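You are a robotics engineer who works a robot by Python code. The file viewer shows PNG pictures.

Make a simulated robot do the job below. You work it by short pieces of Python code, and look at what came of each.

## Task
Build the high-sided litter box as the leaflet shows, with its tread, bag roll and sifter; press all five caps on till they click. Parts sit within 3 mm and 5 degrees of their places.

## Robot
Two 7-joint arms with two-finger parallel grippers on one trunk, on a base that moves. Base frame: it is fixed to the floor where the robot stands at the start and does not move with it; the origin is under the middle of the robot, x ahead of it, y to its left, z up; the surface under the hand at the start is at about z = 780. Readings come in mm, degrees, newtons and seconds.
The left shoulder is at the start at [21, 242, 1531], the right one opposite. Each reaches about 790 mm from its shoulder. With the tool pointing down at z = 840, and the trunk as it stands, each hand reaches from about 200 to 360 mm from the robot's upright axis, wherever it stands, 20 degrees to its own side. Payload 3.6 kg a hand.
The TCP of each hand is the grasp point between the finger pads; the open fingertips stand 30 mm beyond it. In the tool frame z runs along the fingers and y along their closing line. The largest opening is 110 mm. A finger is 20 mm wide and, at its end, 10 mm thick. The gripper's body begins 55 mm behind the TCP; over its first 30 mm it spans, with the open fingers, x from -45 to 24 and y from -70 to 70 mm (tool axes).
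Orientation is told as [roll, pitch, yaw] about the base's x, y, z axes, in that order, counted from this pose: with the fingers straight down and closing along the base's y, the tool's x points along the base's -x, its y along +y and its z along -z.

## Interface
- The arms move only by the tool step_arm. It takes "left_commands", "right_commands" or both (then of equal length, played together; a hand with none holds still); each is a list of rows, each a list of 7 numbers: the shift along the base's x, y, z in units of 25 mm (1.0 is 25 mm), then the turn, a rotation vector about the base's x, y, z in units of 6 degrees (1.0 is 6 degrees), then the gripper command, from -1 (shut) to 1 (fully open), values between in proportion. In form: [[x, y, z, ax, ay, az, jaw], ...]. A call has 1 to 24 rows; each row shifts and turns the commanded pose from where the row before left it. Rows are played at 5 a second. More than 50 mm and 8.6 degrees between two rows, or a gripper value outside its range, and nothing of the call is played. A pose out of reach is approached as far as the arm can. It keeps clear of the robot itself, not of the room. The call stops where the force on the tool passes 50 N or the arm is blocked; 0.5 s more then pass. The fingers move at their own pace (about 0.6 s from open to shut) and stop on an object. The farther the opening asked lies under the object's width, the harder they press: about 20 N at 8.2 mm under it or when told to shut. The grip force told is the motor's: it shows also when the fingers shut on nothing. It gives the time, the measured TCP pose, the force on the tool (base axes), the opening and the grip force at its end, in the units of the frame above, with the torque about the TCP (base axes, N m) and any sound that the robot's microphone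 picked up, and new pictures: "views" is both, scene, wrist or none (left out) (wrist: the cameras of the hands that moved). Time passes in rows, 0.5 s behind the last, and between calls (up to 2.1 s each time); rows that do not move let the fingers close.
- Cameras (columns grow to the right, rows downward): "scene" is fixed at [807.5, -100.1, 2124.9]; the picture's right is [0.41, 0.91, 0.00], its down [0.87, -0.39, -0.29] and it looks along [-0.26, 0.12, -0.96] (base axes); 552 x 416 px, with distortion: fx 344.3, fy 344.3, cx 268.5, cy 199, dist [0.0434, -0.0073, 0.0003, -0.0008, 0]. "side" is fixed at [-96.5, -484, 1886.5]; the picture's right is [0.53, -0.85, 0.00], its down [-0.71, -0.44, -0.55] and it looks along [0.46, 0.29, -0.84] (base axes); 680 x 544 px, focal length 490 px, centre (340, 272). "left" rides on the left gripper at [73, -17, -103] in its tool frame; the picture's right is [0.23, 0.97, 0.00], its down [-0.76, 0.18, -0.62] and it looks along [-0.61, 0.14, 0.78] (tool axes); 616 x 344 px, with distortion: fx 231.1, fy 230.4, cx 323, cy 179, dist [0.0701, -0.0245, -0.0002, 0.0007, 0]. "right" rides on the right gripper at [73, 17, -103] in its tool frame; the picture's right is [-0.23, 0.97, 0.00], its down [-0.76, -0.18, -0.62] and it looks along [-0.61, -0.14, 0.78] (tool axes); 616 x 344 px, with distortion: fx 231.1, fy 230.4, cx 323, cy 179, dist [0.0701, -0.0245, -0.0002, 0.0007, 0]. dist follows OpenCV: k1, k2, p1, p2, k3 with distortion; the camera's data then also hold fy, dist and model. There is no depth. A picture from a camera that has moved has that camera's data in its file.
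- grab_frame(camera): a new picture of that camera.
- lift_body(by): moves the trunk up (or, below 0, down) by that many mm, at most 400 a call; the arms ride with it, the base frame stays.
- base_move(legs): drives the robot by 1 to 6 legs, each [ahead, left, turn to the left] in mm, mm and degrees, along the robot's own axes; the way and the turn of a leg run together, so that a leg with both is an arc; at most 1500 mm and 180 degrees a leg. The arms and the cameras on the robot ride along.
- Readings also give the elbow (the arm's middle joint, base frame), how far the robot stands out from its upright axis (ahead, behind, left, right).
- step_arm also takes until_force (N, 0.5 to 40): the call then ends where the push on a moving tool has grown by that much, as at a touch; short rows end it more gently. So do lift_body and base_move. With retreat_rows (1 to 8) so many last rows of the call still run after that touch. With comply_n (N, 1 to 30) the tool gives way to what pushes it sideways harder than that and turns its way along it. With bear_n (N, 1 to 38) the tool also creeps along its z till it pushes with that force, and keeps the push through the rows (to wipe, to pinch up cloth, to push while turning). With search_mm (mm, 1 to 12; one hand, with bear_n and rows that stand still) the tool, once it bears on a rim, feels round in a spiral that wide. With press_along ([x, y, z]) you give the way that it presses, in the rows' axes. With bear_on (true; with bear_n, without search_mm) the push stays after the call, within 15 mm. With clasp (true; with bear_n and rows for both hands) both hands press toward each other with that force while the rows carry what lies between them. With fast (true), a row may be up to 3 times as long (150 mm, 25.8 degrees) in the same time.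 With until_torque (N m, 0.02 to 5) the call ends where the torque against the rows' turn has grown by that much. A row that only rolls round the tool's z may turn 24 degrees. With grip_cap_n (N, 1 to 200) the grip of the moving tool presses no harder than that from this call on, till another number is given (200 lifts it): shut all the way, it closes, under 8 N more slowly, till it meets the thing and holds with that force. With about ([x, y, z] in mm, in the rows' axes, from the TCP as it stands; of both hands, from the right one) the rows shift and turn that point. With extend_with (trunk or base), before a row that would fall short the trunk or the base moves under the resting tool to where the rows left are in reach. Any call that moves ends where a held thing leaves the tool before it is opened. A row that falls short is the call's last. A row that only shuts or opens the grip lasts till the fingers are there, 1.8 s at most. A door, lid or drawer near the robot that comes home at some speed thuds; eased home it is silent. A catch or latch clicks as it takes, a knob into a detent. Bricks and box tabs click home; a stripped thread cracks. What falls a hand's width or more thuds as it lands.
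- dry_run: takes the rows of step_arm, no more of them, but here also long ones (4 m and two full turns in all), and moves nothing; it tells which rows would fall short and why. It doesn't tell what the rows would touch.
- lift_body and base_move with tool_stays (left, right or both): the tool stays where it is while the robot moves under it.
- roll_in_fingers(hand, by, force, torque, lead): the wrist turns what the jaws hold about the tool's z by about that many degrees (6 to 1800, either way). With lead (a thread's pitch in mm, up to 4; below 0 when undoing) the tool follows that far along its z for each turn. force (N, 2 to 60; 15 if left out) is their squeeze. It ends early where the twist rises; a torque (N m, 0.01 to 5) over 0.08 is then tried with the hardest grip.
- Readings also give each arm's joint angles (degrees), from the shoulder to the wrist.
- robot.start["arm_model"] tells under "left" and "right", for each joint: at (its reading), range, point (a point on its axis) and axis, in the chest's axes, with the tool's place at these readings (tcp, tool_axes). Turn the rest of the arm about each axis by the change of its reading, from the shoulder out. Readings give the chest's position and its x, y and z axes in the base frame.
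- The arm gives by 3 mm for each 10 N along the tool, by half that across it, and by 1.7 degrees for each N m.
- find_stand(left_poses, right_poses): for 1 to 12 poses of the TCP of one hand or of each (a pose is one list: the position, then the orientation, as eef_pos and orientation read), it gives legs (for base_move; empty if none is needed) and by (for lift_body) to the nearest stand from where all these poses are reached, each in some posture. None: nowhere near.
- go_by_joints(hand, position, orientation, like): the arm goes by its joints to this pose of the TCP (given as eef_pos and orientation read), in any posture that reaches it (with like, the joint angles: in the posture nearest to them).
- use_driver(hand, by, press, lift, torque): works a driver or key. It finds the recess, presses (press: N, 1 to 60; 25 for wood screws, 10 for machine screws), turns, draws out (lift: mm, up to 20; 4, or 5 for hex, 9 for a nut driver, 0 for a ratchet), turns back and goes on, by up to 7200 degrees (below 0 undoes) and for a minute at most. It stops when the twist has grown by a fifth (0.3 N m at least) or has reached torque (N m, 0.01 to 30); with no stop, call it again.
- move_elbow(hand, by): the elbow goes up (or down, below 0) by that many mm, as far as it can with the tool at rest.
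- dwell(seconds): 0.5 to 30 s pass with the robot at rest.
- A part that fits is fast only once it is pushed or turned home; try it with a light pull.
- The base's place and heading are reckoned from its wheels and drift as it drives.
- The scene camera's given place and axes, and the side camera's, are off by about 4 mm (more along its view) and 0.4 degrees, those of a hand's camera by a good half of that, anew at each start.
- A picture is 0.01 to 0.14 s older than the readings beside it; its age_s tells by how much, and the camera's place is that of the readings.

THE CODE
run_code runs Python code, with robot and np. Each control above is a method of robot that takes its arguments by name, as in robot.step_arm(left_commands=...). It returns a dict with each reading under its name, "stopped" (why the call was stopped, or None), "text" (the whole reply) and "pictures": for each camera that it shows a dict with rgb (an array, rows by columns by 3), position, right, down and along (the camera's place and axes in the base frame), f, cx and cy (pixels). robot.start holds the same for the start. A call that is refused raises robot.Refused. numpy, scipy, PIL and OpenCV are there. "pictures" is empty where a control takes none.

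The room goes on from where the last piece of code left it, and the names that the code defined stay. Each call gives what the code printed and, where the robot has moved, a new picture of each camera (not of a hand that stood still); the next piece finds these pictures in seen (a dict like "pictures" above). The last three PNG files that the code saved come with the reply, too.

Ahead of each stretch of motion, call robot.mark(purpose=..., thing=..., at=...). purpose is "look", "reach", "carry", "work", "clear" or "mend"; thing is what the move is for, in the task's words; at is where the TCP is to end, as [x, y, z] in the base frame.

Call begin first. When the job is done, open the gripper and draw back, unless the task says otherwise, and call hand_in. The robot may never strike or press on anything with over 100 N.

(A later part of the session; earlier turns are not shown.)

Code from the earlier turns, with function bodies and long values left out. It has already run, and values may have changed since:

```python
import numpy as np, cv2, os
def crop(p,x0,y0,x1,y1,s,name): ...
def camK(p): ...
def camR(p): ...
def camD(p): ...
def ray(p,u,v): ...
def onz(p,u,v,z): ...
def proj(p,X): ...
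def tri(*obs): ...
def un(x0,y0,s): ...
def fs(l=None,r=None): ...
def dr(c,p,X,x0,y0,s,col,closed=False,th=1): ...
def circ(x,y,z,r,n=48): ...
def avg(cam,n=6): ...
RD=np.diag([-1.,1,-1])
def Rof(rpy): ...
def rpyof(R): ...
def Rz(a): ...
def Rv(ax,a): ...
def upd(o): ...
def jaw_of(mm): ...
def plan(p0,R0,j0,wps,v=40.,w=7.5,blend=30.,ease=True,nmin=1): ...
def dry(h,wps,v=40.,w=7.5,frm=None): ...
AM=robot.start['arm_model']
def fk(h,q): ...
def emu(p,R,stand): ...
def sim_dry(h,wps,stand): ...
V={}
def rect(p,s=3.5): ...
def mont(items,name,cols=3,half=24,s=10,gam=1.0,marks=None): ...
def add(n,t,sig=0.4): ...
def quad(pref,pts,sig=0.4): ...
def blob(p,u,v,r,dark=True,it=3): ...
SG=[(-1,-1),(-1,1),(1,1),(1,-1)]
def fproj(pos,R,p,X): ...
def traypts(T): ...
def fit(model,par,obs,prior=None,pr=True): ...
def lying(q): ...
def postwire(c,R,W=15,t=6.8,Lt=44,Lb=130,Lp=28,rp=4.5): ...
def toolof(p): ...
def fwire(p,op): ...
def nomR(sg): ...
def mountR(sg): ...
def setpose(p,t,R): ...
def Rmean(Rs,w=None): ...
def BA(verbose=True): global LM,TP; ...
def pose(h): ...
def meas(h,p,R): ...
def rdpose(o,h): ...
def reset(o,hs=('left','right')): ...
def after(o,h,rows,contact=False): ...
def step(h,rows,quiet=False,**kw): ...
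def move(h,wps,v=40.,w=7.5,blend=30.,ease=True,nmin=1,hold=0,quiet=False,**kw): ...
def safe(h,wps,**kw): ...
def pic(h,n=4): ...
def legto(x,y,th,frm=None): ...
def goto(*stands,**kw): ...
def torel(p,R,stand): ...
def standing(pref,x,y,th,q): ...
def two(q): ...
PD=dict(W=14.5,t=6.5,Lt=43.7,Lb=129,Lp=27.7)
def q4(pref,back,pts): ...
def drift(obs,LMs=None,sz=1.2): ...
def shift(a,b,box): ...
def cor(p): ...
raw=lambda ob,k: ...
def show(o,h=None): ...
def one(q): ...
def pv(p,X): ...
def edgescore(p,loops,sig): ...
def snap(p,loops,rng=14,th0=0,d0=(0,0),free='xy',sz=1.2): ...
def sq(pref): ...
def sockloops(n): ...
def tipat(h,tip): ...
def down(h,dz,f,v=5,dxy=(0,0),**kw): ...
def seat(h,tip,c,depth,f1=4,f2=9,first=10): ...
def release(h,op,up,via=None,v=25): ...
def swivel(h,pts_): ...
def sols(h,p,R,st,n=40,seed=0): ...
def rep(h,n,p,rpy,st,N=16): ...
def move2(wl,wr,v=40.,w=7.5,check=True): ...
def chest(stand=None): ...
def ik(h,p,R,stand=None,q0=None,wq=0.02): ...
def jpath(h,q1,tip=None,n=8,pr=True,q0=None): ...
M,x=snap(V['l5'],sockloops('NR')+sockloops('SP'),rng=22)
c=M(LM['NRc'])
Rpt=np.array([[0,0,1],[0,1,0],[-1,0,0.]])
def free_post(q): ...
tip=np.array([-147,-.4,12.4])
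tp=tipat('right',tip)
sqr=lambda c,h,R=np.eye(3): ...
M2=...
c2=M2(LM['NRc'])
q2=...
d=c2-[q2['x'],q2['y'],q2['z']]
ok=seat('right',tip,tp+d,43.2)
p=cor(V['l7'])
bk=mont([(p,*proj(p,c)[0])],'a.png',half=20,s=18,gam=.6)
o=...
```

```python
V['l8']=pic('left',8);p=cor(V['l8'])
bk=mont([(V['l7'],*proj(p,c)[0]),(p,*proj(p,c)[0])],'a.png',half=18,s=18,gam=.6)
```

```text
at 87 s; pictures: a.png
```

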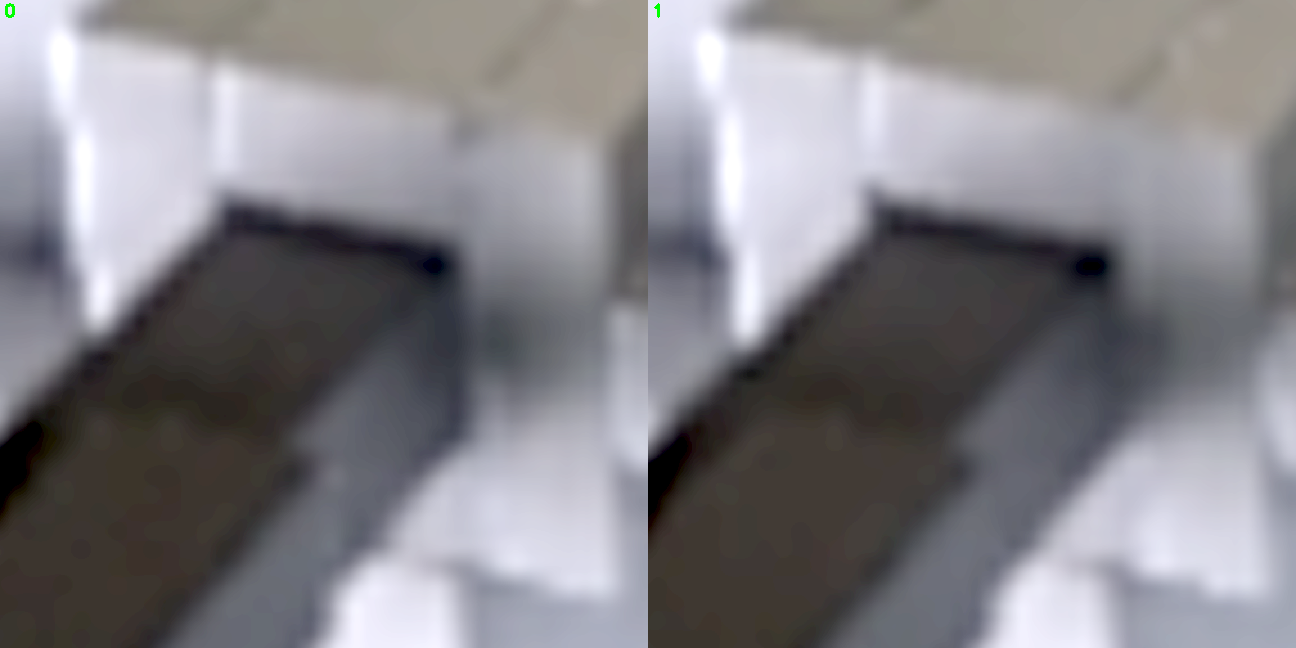

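```python
o=step('right',[[0,0,2.2/25,0,0,0,-1]])
V['l9']=pic('left',8)
o=down('right',12,4,v=3,quiet=True)
if not o['stopped']:
    o=down('right',39,9);print(tipat('right',tip))
bk=mont([(V['l9'],*proj(p,c)[0]),(pic('left'),*proj(p,c)[0])],'a.png',half=18,s=14,gam=.6)
```

```text
t=87.0 stop=None base=[52.7, -94.1, 59.6] chestz=1301
 right p=[263.5, 264.1, 1008.1] rpy=[-97.7, 89.9, 171.5] F=[-1.0, -0.1, -1.0] T=[0.01, -0.01, 0.01] open=30.0 grip=19.8 q=[6, 20, -50, 112, 113, 29, 66] elb=[368, -196, 1000]
 est [ 264.74  264.25 1008.28] [-97.73  89.9  171.47]
t=88.0 stop=stopped in row 3 (right hand): the force on the tool changed by as much as was asked; the commanded pose now l base=[52.7, -94.1, 59.5] chestz=1301
 right p=[264.1, 265.0, 1006.6] rpy=[-146.9, 89.8, 122.3] F=[-0.1, 0.5, 1.1] T=[0.04, -0.05, -0.01] open=30.0 grip=20.1 q=[6, 20, -50, 111, 112, 28, 66] elb=[368, -194, 999]
 est [ 264.1   265.   1006.56] [-146.89   89.8   122.31]
at 88 s; pictures: scene, right, side, a.png
```

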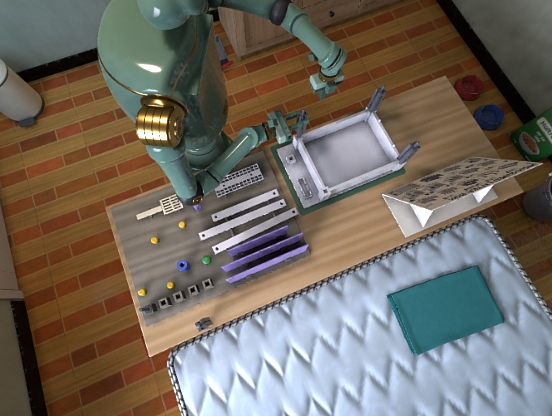

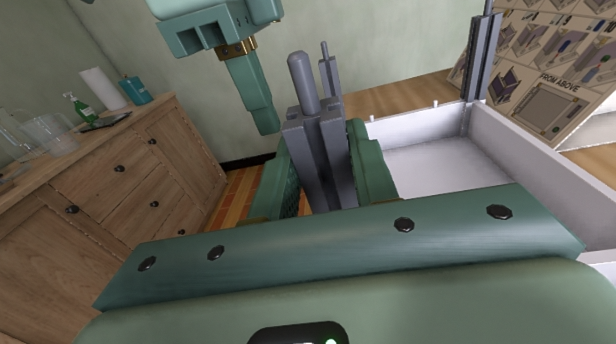

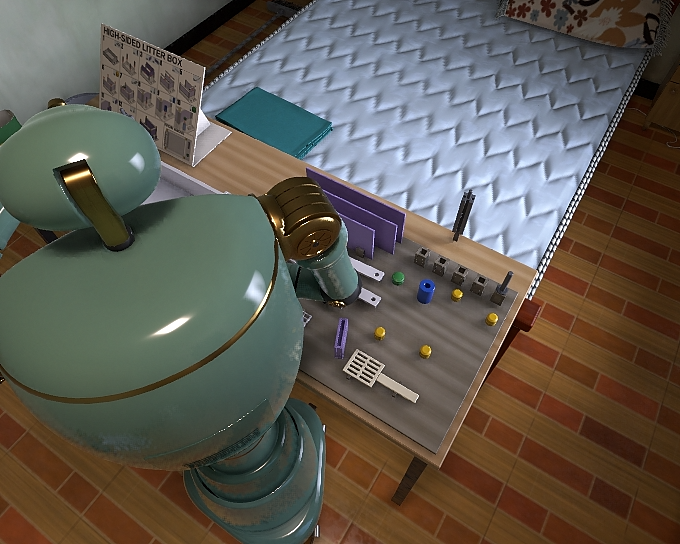

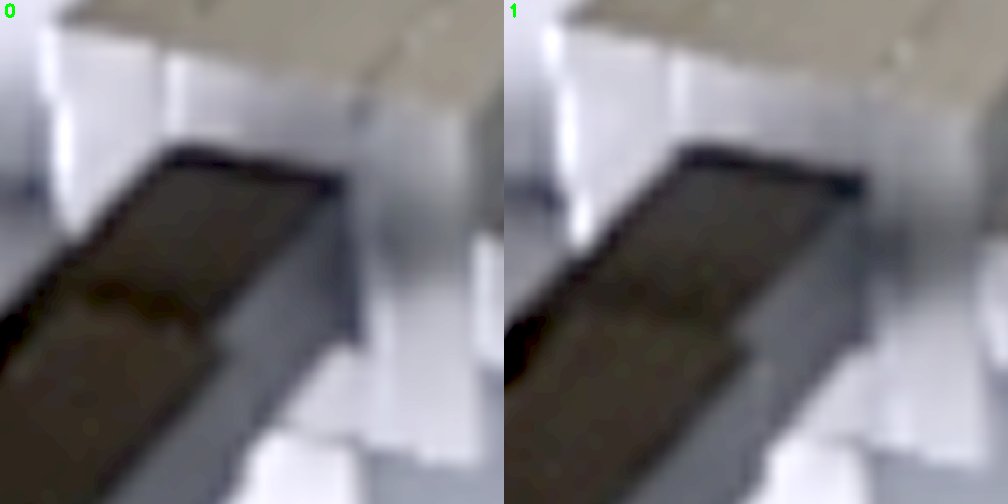

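```python
V['l10']=pic('left',12);p=cor(V['l10'])
def loops_vis(M=lambda X:X):
    o=sq('NRo');return [(np.array([LM['NRo3']*.45+LM['NRo0']*.55,LM['NRo0'],LM['NRo1']]),0),(sq('SPi'),1)]
Ma,xa=snap(V['l5'],sockloops('NR')+sockloops('SP'),rng=5,d0=(-3,1))
sh=shift(V['l5'],V['l10'],(150,55,300,100));print('image shift',sh)
pl5=cor(V['l5']);cen=proj(pl5,Ma(LM['NRc']))[0]+sh;c3=onz(p,*cen,859.3);print(c3)
def pw(c,rz=-.8,t=6.9,W=14.9):
    R=Rz(rz);o=[sqr(c,t,R)]
    o+=[np.array([c+R@[a*t,b*t,0],c+R@[a*t,b*t,43.7]]) for a,b in SG[:3]]
    o+=[sqr(c+[0,0,43.7],W,R)]+[np.array([c+R@[a*W,b*W,43.7],c+R@[a*W,b*W,90]]) for a,b in SG[:3]]
    return o
bk=mont([(p,*(cen+[-12,12])),(p,*(cen+[-12,12]))],'a.png',half=30,s=11,gam=.55,marks=[None,pw(c3)])
```

```text
snap [-2.92  0.88  0.    0.  ] score 0.59
image shift [0.53 0.14]
[268.23 276.66 859.3 ]
at 88 s; pictures: a.png
```

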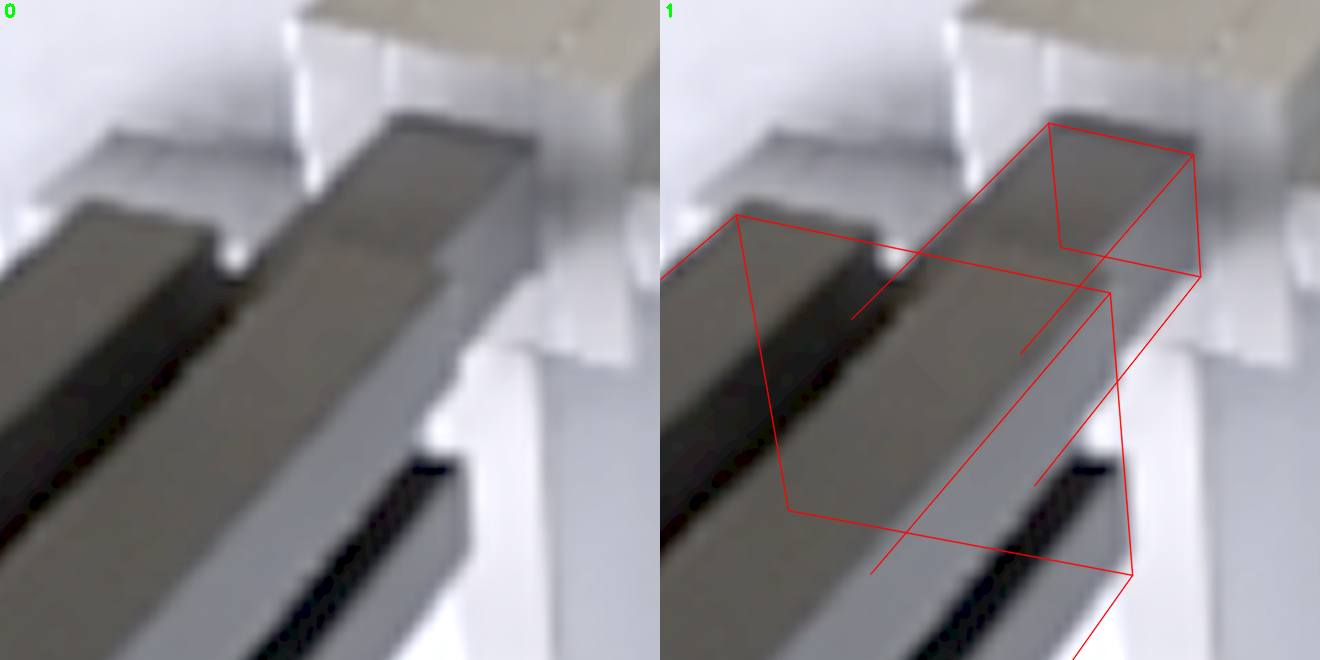

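```python
PD.update(W=14.8,t=6.7)
ob=[(n,bk(*xy)) for n,xy in dict(b0=(85,200),b1=(441,272),b2=(471,555),e0=(395,116),e1=(536,143),e2=(540,270)).items()]
q2=fit(free_post,dict(x=268,y=276,z=859,rx=0,ry=0,rz=0),ob,dict(z=(859.3,.1),rx=(0,.4),ry=(0,.4),rz=(-.8,1.)))
print(c3-[q2['x'],q2['y'],q2['z']])
Mb,xb=snap(V['l5'],sockloops('NR')+[(np.array([LM['NLo3']+[0,0,0],LM['NLo0'],LM['NLo0']*.6+LM['NLo1']*.4]),0)],rng=2,d0=(-3,1),free='xyt')
print(rpyof(pose('right')[1]@Rpt@RD))
```

```text
{'x': '266.93±0.34', 'y': '277.09±0.25', 'z': '859.29±0.10', 'rx': '0.23±0.38', 'ry': '-0.43±0.45', 'rz': '-0.33±0.74'} res px [0.7, 0.7, 0.5, 0.2, 0.2, 0.6]
[ 1.3  -0.42  0.01]
snap [-3.25  1.06  0.12  0.  ] score 0.67
[ -0.11   0.17 -90.8 ]
at 88 s; pictures: none, as the robot has not moved
```

```python
o=step('right',[[0,0,2./25,0,0,0,-1],[1.05/25,-.25/25,0,0,0,0,-1]],quiet=True)
o=down('right',12,4,v=3,quiet=True)
if not o['stopped']:
    o=down('right',39,9);print(tipat('right',tip))
V['l11']=pic('left',8)
bk=mont([(cor(V['l11']),*(cen+[-12,12]))],'a.png',half=30,s=11,gam=.55,marks=[pw(c3)])
```

```text
t=92.3 stop=stopped in row 8 (right hand): the force on the tool changed by as much as was asked; the commanded pose now l base=[52.7, -94.2, 59.5] chestz=1301
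 right p=[267.5, 265.4, 963.1] rpy=[-157.3, 89.9, 111.9] F=[1.5, -0.5, 1.2] T=[-0.06, -0.05, 0.03] open=30.0 grip=19.8 q=[1, 15, -44, 102, 93, 18, 86] elb=[333, -205, 990]
 est [267.49 265.4  963.08] [-157.37   89.9   111.83]
[267.17 278.04 816.1 ]
at 92 s; pictures: scene, right, side, a.png
```

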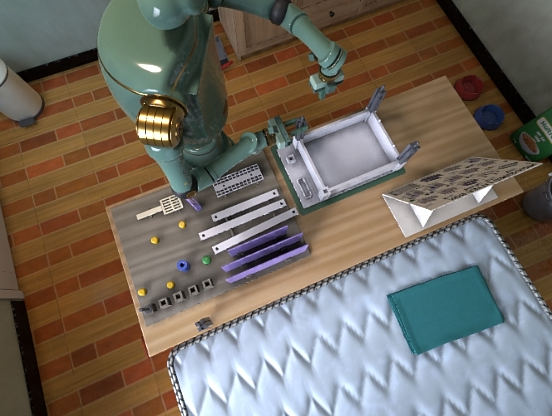

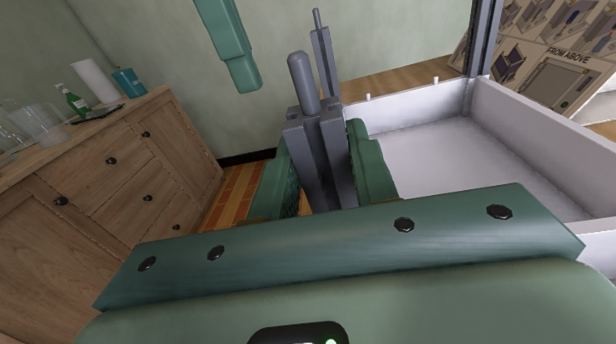

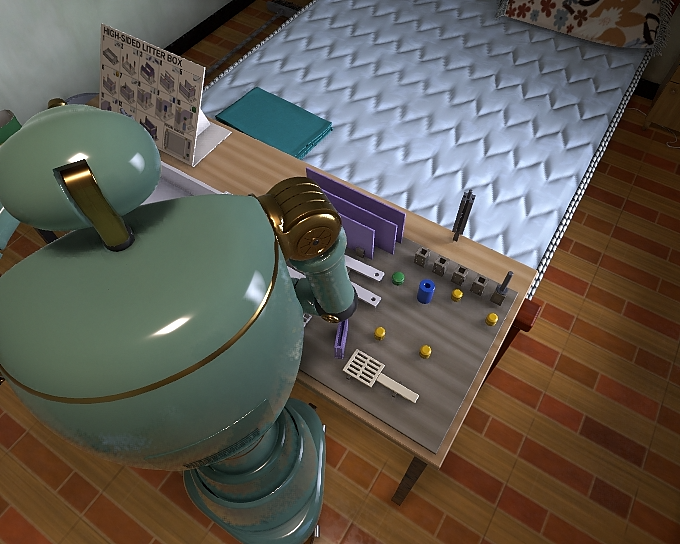

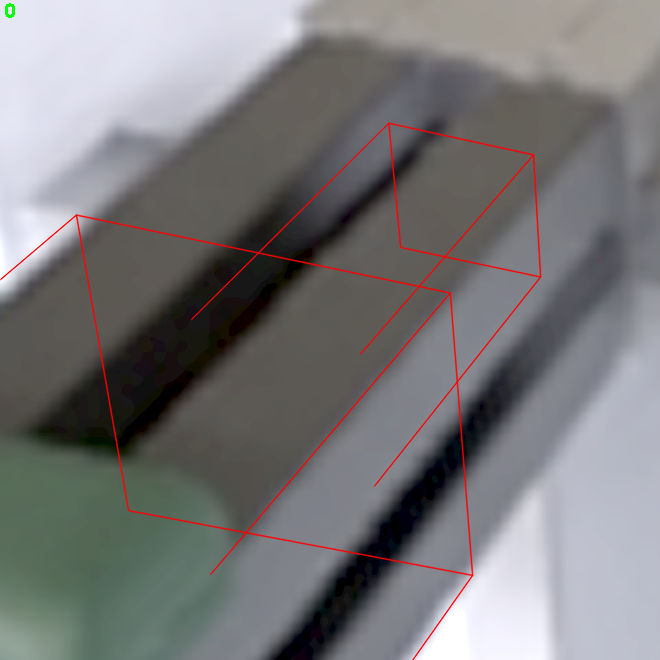

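```python
robot.mark(purpose='clear',thing='post',at=[290,170,1040])
release('right',48,0)
t,R=pose('right')
safe('right',[(t+[0,-55,8],R,None),(t+[15,-85,70],R,None)],v=28)
Cm=M([782,-321.5,950]);print(Cm)
for yaw,q7 in ((0,0),(-90,90),(90,-60)):
    q1,e,pts_=ik('right',[765,-318,1055],Rof([0,0,yaw]),None,[10,80,-50,65,110,-70,q7],wq=.01);print(yaw,q1,e,pts_[3])
```

```text
t=95.4 stop=None base=[52.7, -94.2, 59.5] chestz=1301
 right p=[279.8, 178.8, 1032.8] rpy=[-81.0, 89.9, -171.9] F=[-0.8, -0.7, 0.4] T=[0.0, -0.05, 0.03] open=47.7 grip=0.0 q=[-7, 32, -46, 128, 111, 30, 65] elb=[391, -278, 1023]
 est [ 280.93  179.34 1032.94] [-99.83  89.91 169.3 ]
[ 779.08 -320.61  950.  ]
0 [ 22.38 114.22 -70.37  76.48 149.45 -62.56  29.18] 0.002174644948973266 [ 522.92 -348.56 1400.73]
-90 [ 22.39 114.22 -70.38  76.48 149.46 -62.56 119.17] 0.0021751432195034536 [ 522.92 -348.58 1400.72]
90 [ 28.36 113.42 -72.42  76.5  145.71 -65.08 -57.84] 0.0028016271914784734 [ 519.48 -357.43 1393.25]
at 95 s; pictures: scene, right, side
```

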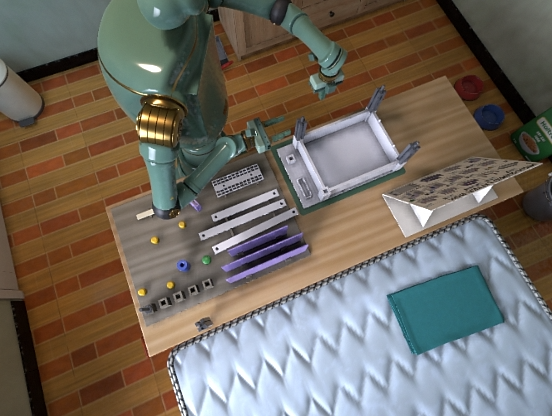

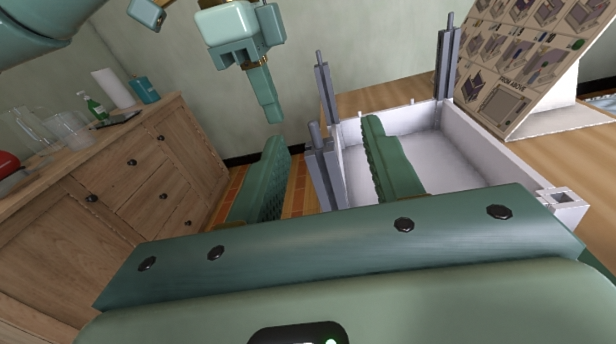

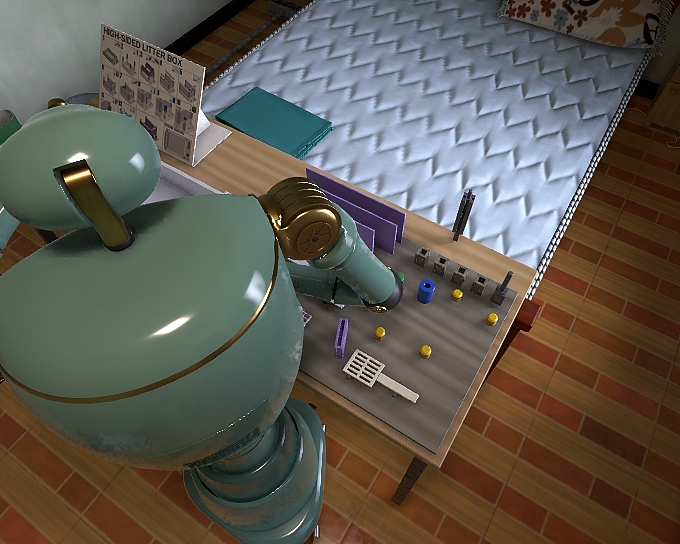

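```python
for like in ([10,80,-50,65,110,-70,0],[20,70,-20,70,100,-90,0],[0,70,0,70,90,-90,0]):
    q1,e,pts_=ik('right',[765,-318,1055],Rof([0,0,0]),None,like,wq=.05);print(q1,round(e,2),pts_[3])
rg=np.array(AM['right']['range'])
best=[]
for a0 in range(-30,80,15):
  for a2 in (-70,-30,10,50):
    q1,e,pts_=ik('right',[765,-318,1055],Rof([0,0,0]),None,[a0,70,a2,75,100,-90,0],wq=.01)
    if e<1 and q1[5]<0: best.append((round(swivel('right',pts_)),np.round(q1).astype(int).tolist(),round(pts_[3][2])))
for b in sorted(best)[::3]: print(b)
q1,e,pts_=ik('right',[765,-318,1055],Rof([0,0,0]),None,[10,80,-50,65,110,-70,0],wq=.01)
_=jpath('right',q1,np.array([0,0,30.]))
```

```text
[ 22.37 114.21 -70.36  76.47 149.45 -62.58  29.19] 0.05 [ 522.96 -348.54 1400.69]
[ 28.69 113.35 -72.5   76.45 145.5  -65.28  32.34] 0.09 [ 519.39 -357.85 1392.69]
[ -38.43   61.31   64.47   76.45  110.25 -127.46   64.99] 0.14 [ 488.32 -388.56 1197.75]
(-151, [12, 116, -67, 76, 157, -59, 23], 1412)
(-144, [22, 114, -70, 76, 150, -62, 29], 1402)
(-139, [28, 113, -72, 76, 146, -65, 32], 1393)
(-135, [35, 113, -75, 76, 142, -68, 35], 1385)
(-130, [42, 112, -78, 76, 139, -71, 38], 1375)
(-125, [50, 111, -81, 76, 135, -75, 41], 1364)
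(-115, [67, 111, -89, 76, 129, -82, 46], 1339)
(-72, [-49, 63, 66, 76, 112, -119, 62], 1220)
(-64, [-40, 62, 65, 76, 111, -126, 65], 1200)
(-58, [-33, 60, 64, 76, 109, -132, 67], 1186)
(-48, [-23, 57, 63, 76, 108, -142, 70], 1163)
0.00 [ 280.  179. 1033.] z [ 0.01  1.   -0.  ] tip [ 281.  209. 1033.] elb [ 390. -278. 1024.] wr [ 278.  -11. 1033.]
0.12 [290. 159. 967.] z [-0.18  0.97 -0.15] tip [284. 188. 962.] elb [ 440. -285. 1053.] wr [324. -26. 995.]
0.25 [328. 122. 905.] z [-0.3   0.89 -0.34] tip [319. 149. 894.] elb [ 484. -291. 1090.] wr [385. -47. 969.]
0.38 [392.  71. 858.] z [-0.35  0.77 -0.54] tip [382.  94. 842.] elb [ 518. -298. 1135.] wr [458. -75. 961.]
0.50 [476.   7. 836.] z [-0.33  0.61 -0.72] tip [466.  26. 815.] elb [ 543. -305. 1186.] wr [ 538. -110.  973.]
0.62 [568. -66. 847.] z [-0.26  0.45 -0.86] tip [560. -53. 821.] elb [ 556. -315. 1240.] wr [ 617. -152. 1009.]
0.75 [ 654. -147.  889.] z [-0.17  0.29 -0.94] tip [ 649. -138.  861.] elb [ 557. -325. 1296.] wr [ 686. -201. 1069.]
0.88 [ 723. -232.  961.] z [-0.08  0.13 -0.99] tip [ 721. -228.  931.] elb [ 546. -337. 1350.] wr [ 738. -257. 1149.]
1.00 [ 765. -318. 1055.] z [-0.  0. -1.] tip [ 765. -318. 1025.] elb [ 523. -349. 1401.] wr [ 765. -318. 1245.]
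at 95 s; pictures: none, as the robot has not moved
```

```python
for tp_ in ([480,40,1090],[520,0,1100],[480,80,1130],[560,-20,1130]):
  for like in ([50,50,-55,100,115,-125,100],[55,35,-55,100,115,-140,100]):
    q1,e,pts_=ik('right',tp_,Rof([0,0,30]),None,like,wq=.01)
    pa=jpath('right',q1,pr=False,n=12);Z=np.array([t for t,R in pa]);print(tp_,np.round(q1),round(e,1),'minz',np.round(Z[Z[:,2].argmin()]),'maxy',Z[:,1].max().round())
```

```text
[480, 40, 1090] [  57.   71.  -54.  132.  125. -123.  129.] 0.0 minz [ 280.  179. 1033.] maxy 186.0
[480, 40, 1090] [  54.   70.  -50.  132.  126. -125.  131.] 0.0 minz [ 280.  179. 1033.] maxy 186.0
[520, 0, 1100] [  53.   83.  -49.  132.  124. -114.  114.] 0.0 minz [ 280.  179. 1033.] maxy 184.0
[520, 0, 1100] [  53.   83.  -49.  132.  125. -114.  114.] 0.0 minz [ 280.  179. 1033.] maxy 184.0
[480, 80, 1130] [  72.   63.  -61.  126.  135. -130.  136.] 0.0 minz [ 280.  179. 1033.] maxy 193.0
[480, 80, 1130] [  70.   63.  -58.  126.  136. -133.  138.] 0.0 minz [ 280.  179. 1033.] maxy 193.0
[560, -20, 1130] [  56.   89.  -48.  127.  130. -115.  105.] 0.0 minz [ 280.  179. 1033.] maxy 185.0
[560, -20, 1130] [  59.   89.  -51.  127.  130. -115.  105.] 0.0 minz [ 280.  179. 1033.] maxy 185.0
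at 95 s; pictures: none, as the robot has not moved
```

```python
q1,e,pts_=ik('right',[570,-30,1095],Rof([0,0,40]),None,[45,75,-45,110,115,-110,90],wq=.01);print(q1)
pa=jpath('right',q1,n=6)
assert min(t[2] for t,R in pa)>1000
robot.mark(purpose='reach',thing='post',at=[779,-321,940])
o=upd(robot.go_by_joints(hand='right',position=[570,-30,1095],orientation=[0,0,40],like=[float(x) for x in q1]));reset(o,['right']);show(o)
dry('right',[([755,-310,1060],Rof([0,0,0]),None),([779,-321,1020],Rof([0,0,0]),None),([779,-321,940],Rof([0,0,0]),None),([760,-300,1110],Rof([0,0,0]),None),([520,270,1110],Rof([0,0,89]),None),([520,270,976],Rof([0,0,89]),None)])
```

```text
[  45.42   92.18  -45.78  125.9   121.39 -103.6    86.31]
0.00 [ 280.  179. 1033.] z [ 0.01  1.   -0.  ] tip  elb [ 390. -278. 1024.] wr [ 278.  -11. 1033.]
0.17 [ 272.  179. 1056.] z [-0.33  0.94  0.06] tip  elb [ 452. -265. 1053.] wr [ 336.    0. 1044.]
0.33 [ 278.  160. 1055.] z [-0.61  0.79 -0.08] tip  elb [ 503. -257. 1094.] wr [ 394.   10. 1070.]
0.50 [ 314.  128. 1041.] z [-0.72  0.59 -0.36] tip  elb [ 541. -258. 1146.] wr [ 450.   15. 1109.]
0.67 [ 382.   86. 1032.] z [-0.62  0.4  -0.67] tip  elb [ 564. -268. 1202.] wr [ 500.   11. 1160.]
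0.83 [ 474.   35. 1047.] z [-0.35  0.2  -0.91] tip  elb [ 570. -289. 1258.] wr [ 541.   -3. 1220.]
1.00 [ 570.  -30. 1095.] z [-0.  0. -1.] tip  elb [ 560. -318. 1307.] wr [ 570.  -30. 1285.]
t=98.4 stop=None base=[52.7, -94.2, 59.5] chestz=1301
 left p=[203.5, 390.3, 1010.1] rpy=[-0.4, 0.0, -0.7] F=[-0.4, 0.3, 0.5] T=[-0.05, 0.01, -0.02] open=0.1 grip=15.7 q=[61, 20, -60, 86, 105, -130, 40] elb=[-77, 336, 1148]
 right p=[570.8, -30.2, 1094.8] rpy=[0.1, 0.3, 40.1] F=[0.4, 0.1, -0.1] T=[0.01, 0.01, 0.0] open=47.7 grip=0.0 q=[40, 92, -41, 126, 122, -103, 86] elb=[559, -317, 1306]
22 every row is in reach
at 98 s; pictures: scene, right, side
```

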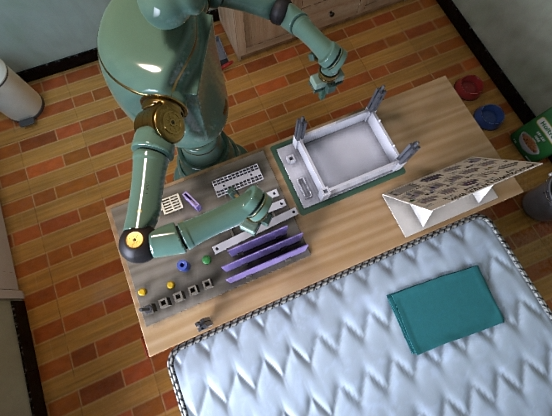

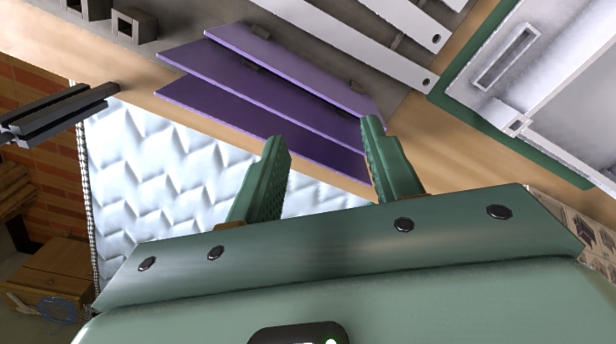

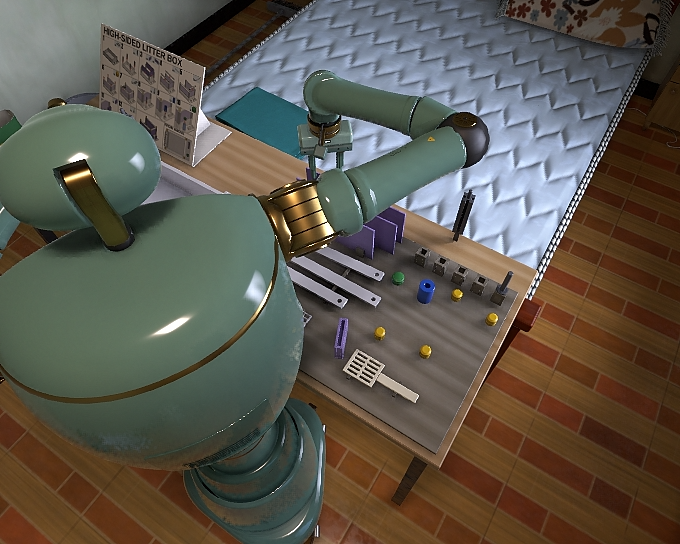

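```python
V['r8']=pic('right')
safe('right',[([765,-300,1065],Rof([0,0,0]),None),([779,-321,1028],Rof([0,0,0]),None)],blend=25)
V['c1']=pic('right');p=cor(V['c1']);u,v=proj(p,[779,-321,940])[0]
bk=mont([(p,u,v-8)],'a.png',half=50,s=8,gam=.7)
```

```text
t=101.3 stop=None base=[52.7, -94.2, 59.5] chestz=1302
 right p=[779.0, -322.3, 1027.3] rpy=[0.0, -0.2, -0.2] F=[0.1, 0.7, -0.8] T=[-0.02, 0.0, 0.0] open=47.7 grip=0.1 q=[49, 107, -84, 70, 136, -71, 36] elb=[524, -368, 1346]
 est [ 779.   -321.75 1027.6 ] [-0.   -0.15 -0.15]
at 101 s; pictures: scene, right, side, a.png
```

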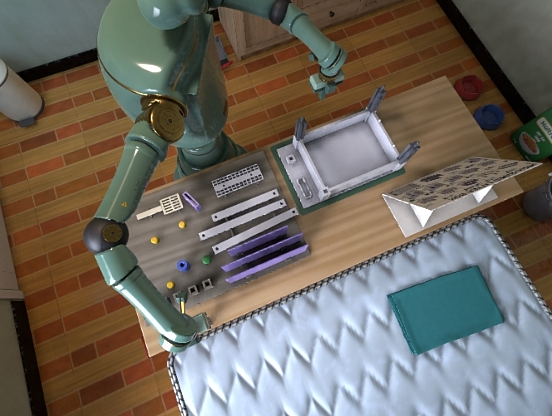

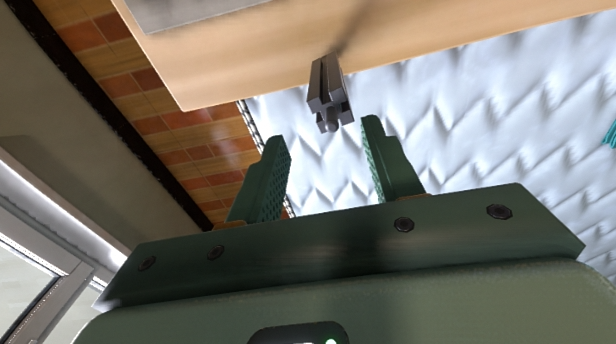

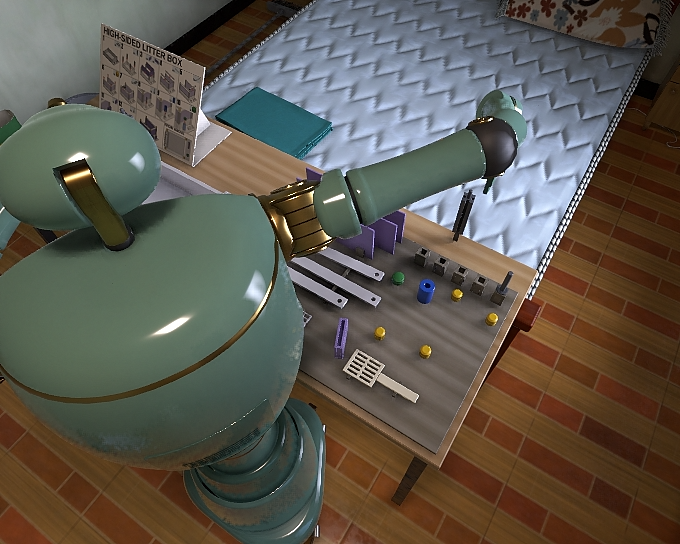

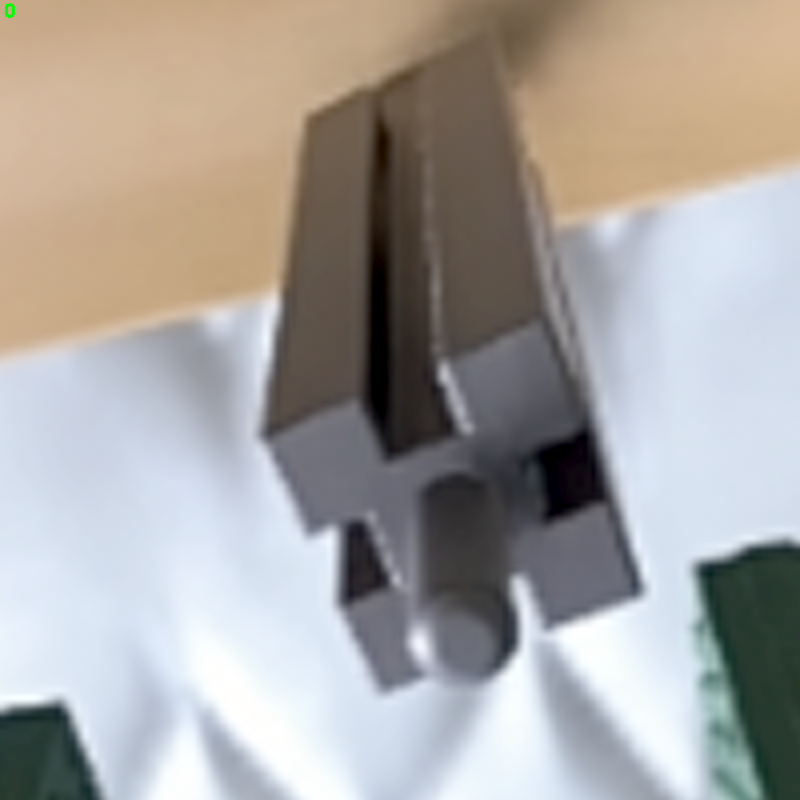

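```python
ob=[(n,bk(*xy)) for n,xy in dict(t0=(262,437),t1=(541,314),t2=(645,594),t3=(381,696),b0=(307,117),b1=(490,32),p=(468,640)).items()]
q=fit(one,dict(x=779,y=-321,th=8,z0=780),ob,dict(z0=(780,1)))
assert abs(q['x']-779)<6 and abs(q['y']+321)<6
g=np.array([q['x'],q['y'],q['z0']+160]);Rg=Rof([0,0,q['th']])
move('right',[(g+[0,0,68],Rg,None),(g,Rg,None)],v=20,w=5,blend=8,quiet=True)
o=step('right',[[0]*6+[jaw_of(33)],[0]*6+[jaw_of(26)],[0]*6+[-1],[0]*6+[-1]])
assert 27<o['right_opening']<31
robot.mark(purpose='carry',thing='post',at=[518,271,976])
c=M(LM['FRc']);print(c)
safe('right',[(g+[0,0,40],Rg,None),(g+[-25,30,170],Rg,None),([590,130,1110],Rof([0,0,70]),None),([c[0]+46,c[1]-12,1050],Rof([0,0,89]),None)],v=42,blend=50)
V['c2']=pic('right')
M,x=snap(V['c2'],sockloops('FR'),rng=10,d0=(-3,1));c=M(LM['FRc']);print(c)
p=cor(V['c2']);t,R=p['tool']
bk=mont([(p,*proj(p,c)[0]),(p,324,84)],'a.png',half=26,s=9,gam=.8,marks=[[M(sq('FRi')),M(sq('FRo'))],postwire(t+R@[0,0,-12.7],R@RD,**PD)])
```

```text
{'x': '781.61±0.47', 'y': '-316.00±0.19', 'th': '9.70±0.54', 'z0': '777.86±1.23'} res px [0.5, 0.7, 0.3, 0.2, 0.1, 0.7, 0.7]
t=104.6 stop=None base=[52.7, -94.2, 59.5] chestz=1302
 right p=[781.6, -315.6, 938.0] rpy=[0.0, 0.1, 9.6] F=[-0.11, -0.01, 0.33] T=[-0.02, 0.02, 0.0] open=29.7 grip=19.9 q=[48, 95, -95, 60, 140, -59, 18] elb=[550, -337, 1300]
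 est [ 781.75 -315.86  937.87] [ 0.05 -0.    9.65]
[518.14 272.12 859.34]
t=109.2 stop=None base=[52.7, -94.2, 59.5] chestz=1301
 right p=[564.0, 260.7, 1050.9] rpy=[0.0, 0.0, 88.9] F=[0.1, -0.5, -1.3] T=[0.02, 0.01, 0.0] open=29.7 grip=19.6 q=[64, 28, -45, 70, 104, -135, 47] elb=[520, -19, 1179]
 est [ 564.06  260.44 1050.49] [ 0.   -0.   88.93]
snap [-2.13  3.65  0.    0.  ] score 0.59
[518.92 274.89 859.34]
at 109 s; pictures: scene, right, side, a.png
```

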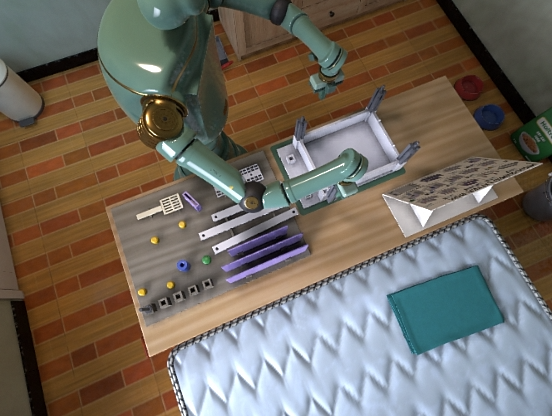

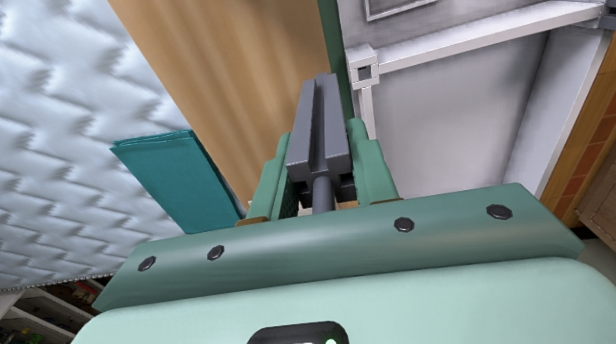

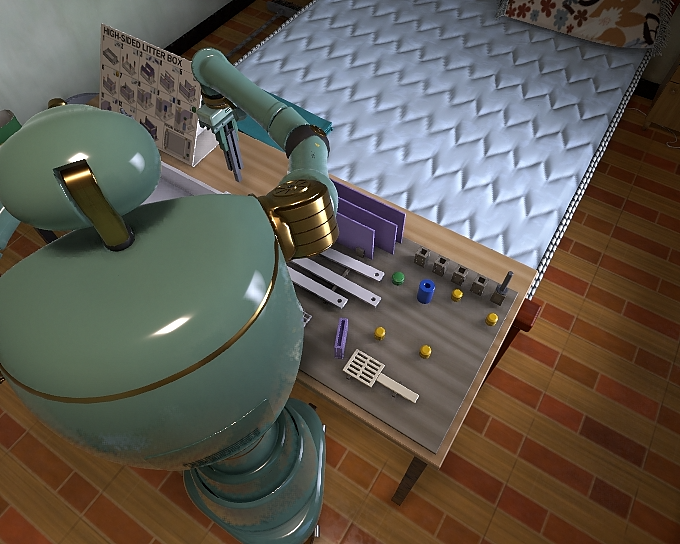

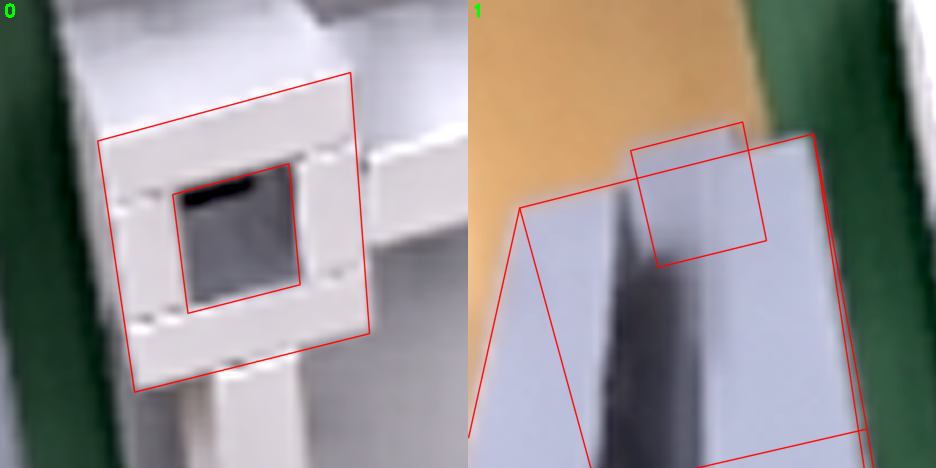

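```python
tip=np.array([.2,-.4,159]);Rp=Rof([0,0,89.5])
safe('right',[(c-Rp@tip+[8,-2,24],Rp,None),(c-Rp@tip+[0,0,6],Rp,None)],v=20,blend=8)
V['c3']=pic('right');p=cor(V['c3']);tp=tipat('right',tip);print(tp)
bk=mont([(p,*proj(p,c)[0])],'a.png',half=24,s=12,gam=.9,marks=[[M(sq('FRi')),M(sq('FRo')),sqr(tp,6.7,Rz(-.5))]])
```

```text
t=110.7 stop=None base=[52.7, -94.2, 59.5] chestz=1301
 right p=[518.5, 274.3, 1023.6] rpy=[-0.1, 0.0, 89.9] F=[0.0, 0.2, -0.4] T=[0.01, -0.02, -0.01] open=29.7 grip=20.0 q=[62, 24, -48, 73, 101, -132, 50] elb=[505, -11, 1160]
 est [ 518.52  274.85 1024.11] [-0.1 -0.  89.9]
[519.47 274.61 865.08]
at 111 s; pictures: scene, right, side, a.png
```

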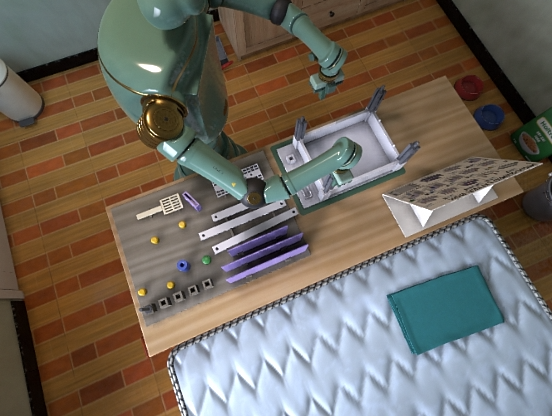

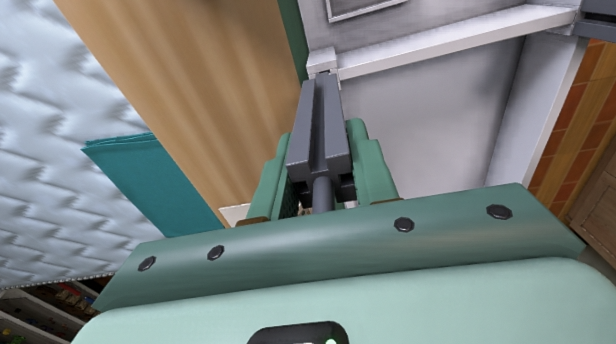

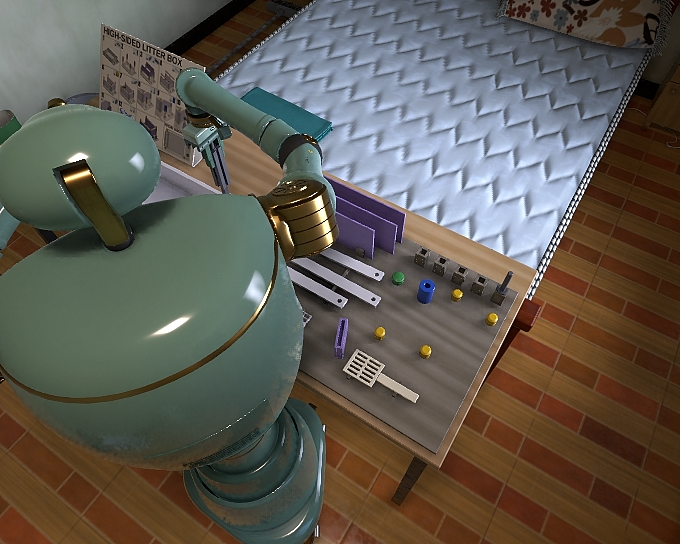

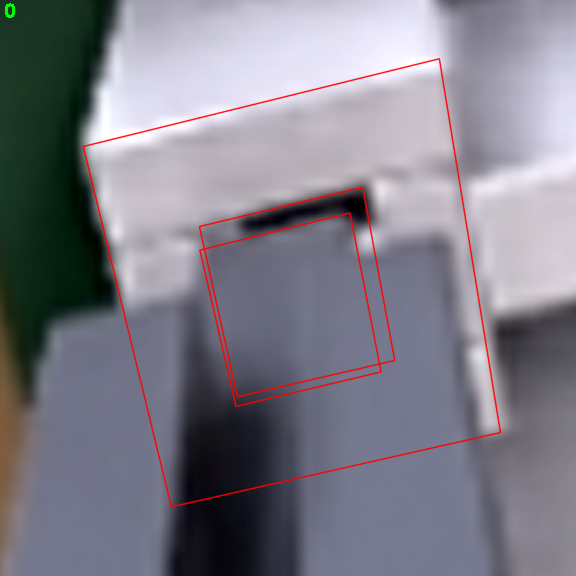

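```python
ok=seat('right',tip,c+[-.7,.3,0],43.2);print(ok)
if not ok:
    o=step('right',[[0]*6+[-1]]*3,bear_n=9,search_mm=3);print(o['text'][-400:]);print(tipat('right',tip))
```

```text
off [-1.24  0.58 -5.74]
t=114.7 stop=None base=[52.7, -94.2, 59.5] chestz=1302
 right p=[516.9, 276.1, 974.8] rpy=[-0.3, -0.1, 89.9] F=[0.5, 1.0, 2.7] T=[0.03, -0.08, 0.0] open=29.7 grip=19.9 q=[56, 22, -46, 69, 90, -123, 42] elb=[489, -15, 1138]
 est [516.9  276.1  974.78] [-0.18 -0.09 89.85]
tip z 815.786389117805 wanted 816.1383945389141
False
t=131.3 stop=None base=[52.7, -94.2, 59.5] chestz=1301
 right p=[514.6, 277.6, 974.5] rpy=[-0.7, 0.5, 89.9] F=[1.26, 0.37, 7.34] T=[-0.36, -0.21, 0.02] open=29.7 grip=19.4 q=[57, 21, -47, 68, 90, -123, 42] elb=[488, -8, 1141]
 extra {'the right tool went since the first touch': [-0.9, 1.9, -0.1]}
 est [514.61 277.59 974.5 ] [-0.7  0.5 89.9]
.6, -7.9, 1141.1]
right joints allow a turn about the tool's z of: [130.0, -210.0]
the right tool went since the first touch: [-0.9, 1.9, -0.1]
trunk travel left (down, up): [-415.0, 348.0]
robot x, y, heading: [52.7, -94.2, 59.5]
stands out: [609.0, 284.0, 403.0, 413.0]
chest position: [62.2, -73.0, 1301.0]
chest axes: [[0.5075, 0.8593, -0.0637], [-0.861, 0.5085, 0.0002], [0.0326, 0.0548, 0.998]]
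[516.95 276.   815.53]
at 131 s; pictures: scene, right, side
```

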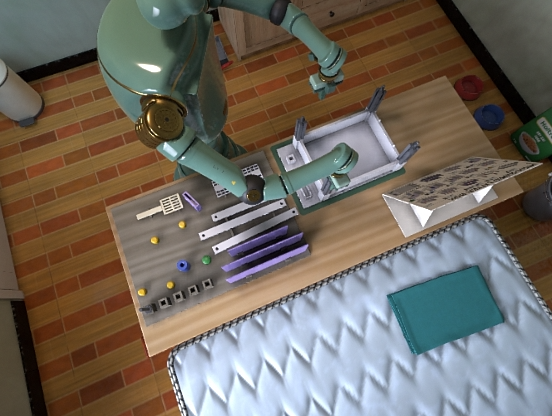

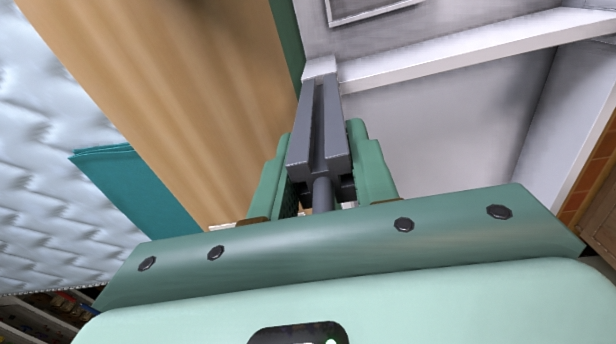

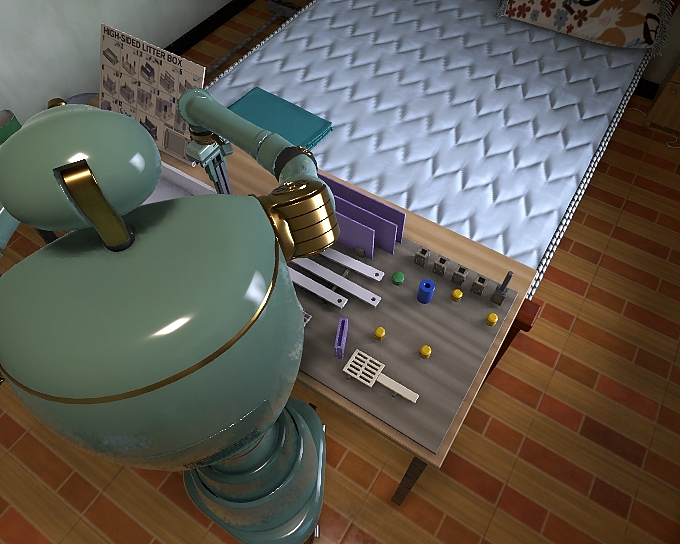

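```python
def seat(h,tip,c,depth,f1=4,f2=8,first=10):
    tp=tipat(h,tip);t,R=pose(h);d=np.array(c)-tp;print('off',d)
    o=move(h,[(t+[d[0],d[1],d[2]+2.5],R,None),(t+d-[0,0,first],R,None)],v=4,blend=0,ease=False,until_force=f1,quiet=True)
    if o['stopped']: print('RIM? tip',tipat(h,tip));return False
    o=down(h,depth-first+5,f2);print('tip z',tipat(h,tip)[2],'wanted',c[2]-depth)
    return abs(tipat(h,tip)[2]-(c[2]-depth))<2.5
robot.mark(purpose='clear',thing='post',at=[518,275,1075])
o=step('right',[[2.5/25,-1.8/25,1.8/25,0,0,0,-1]],quiet=True)
release('right',46,100)
V['c4']=pic('right')
p=cor(V['r8'])
bk=mont([(p,207,35),(p,160,60),(p,158,92),(p,360,118),(p,370,180),(p,260,45)],'a.png',half=24,s=9,gam=.9)
p=cor(V['b1'])
bk1=mont([(p,445,88),(p,407,92),(p,382,112),(p,550,213),(p,526,238),(p,492,243)],'b.png',half=20,s=9,gam=.9)
```

```text
at 135 s; pictures: scene, right, side, a.png, b.png
```

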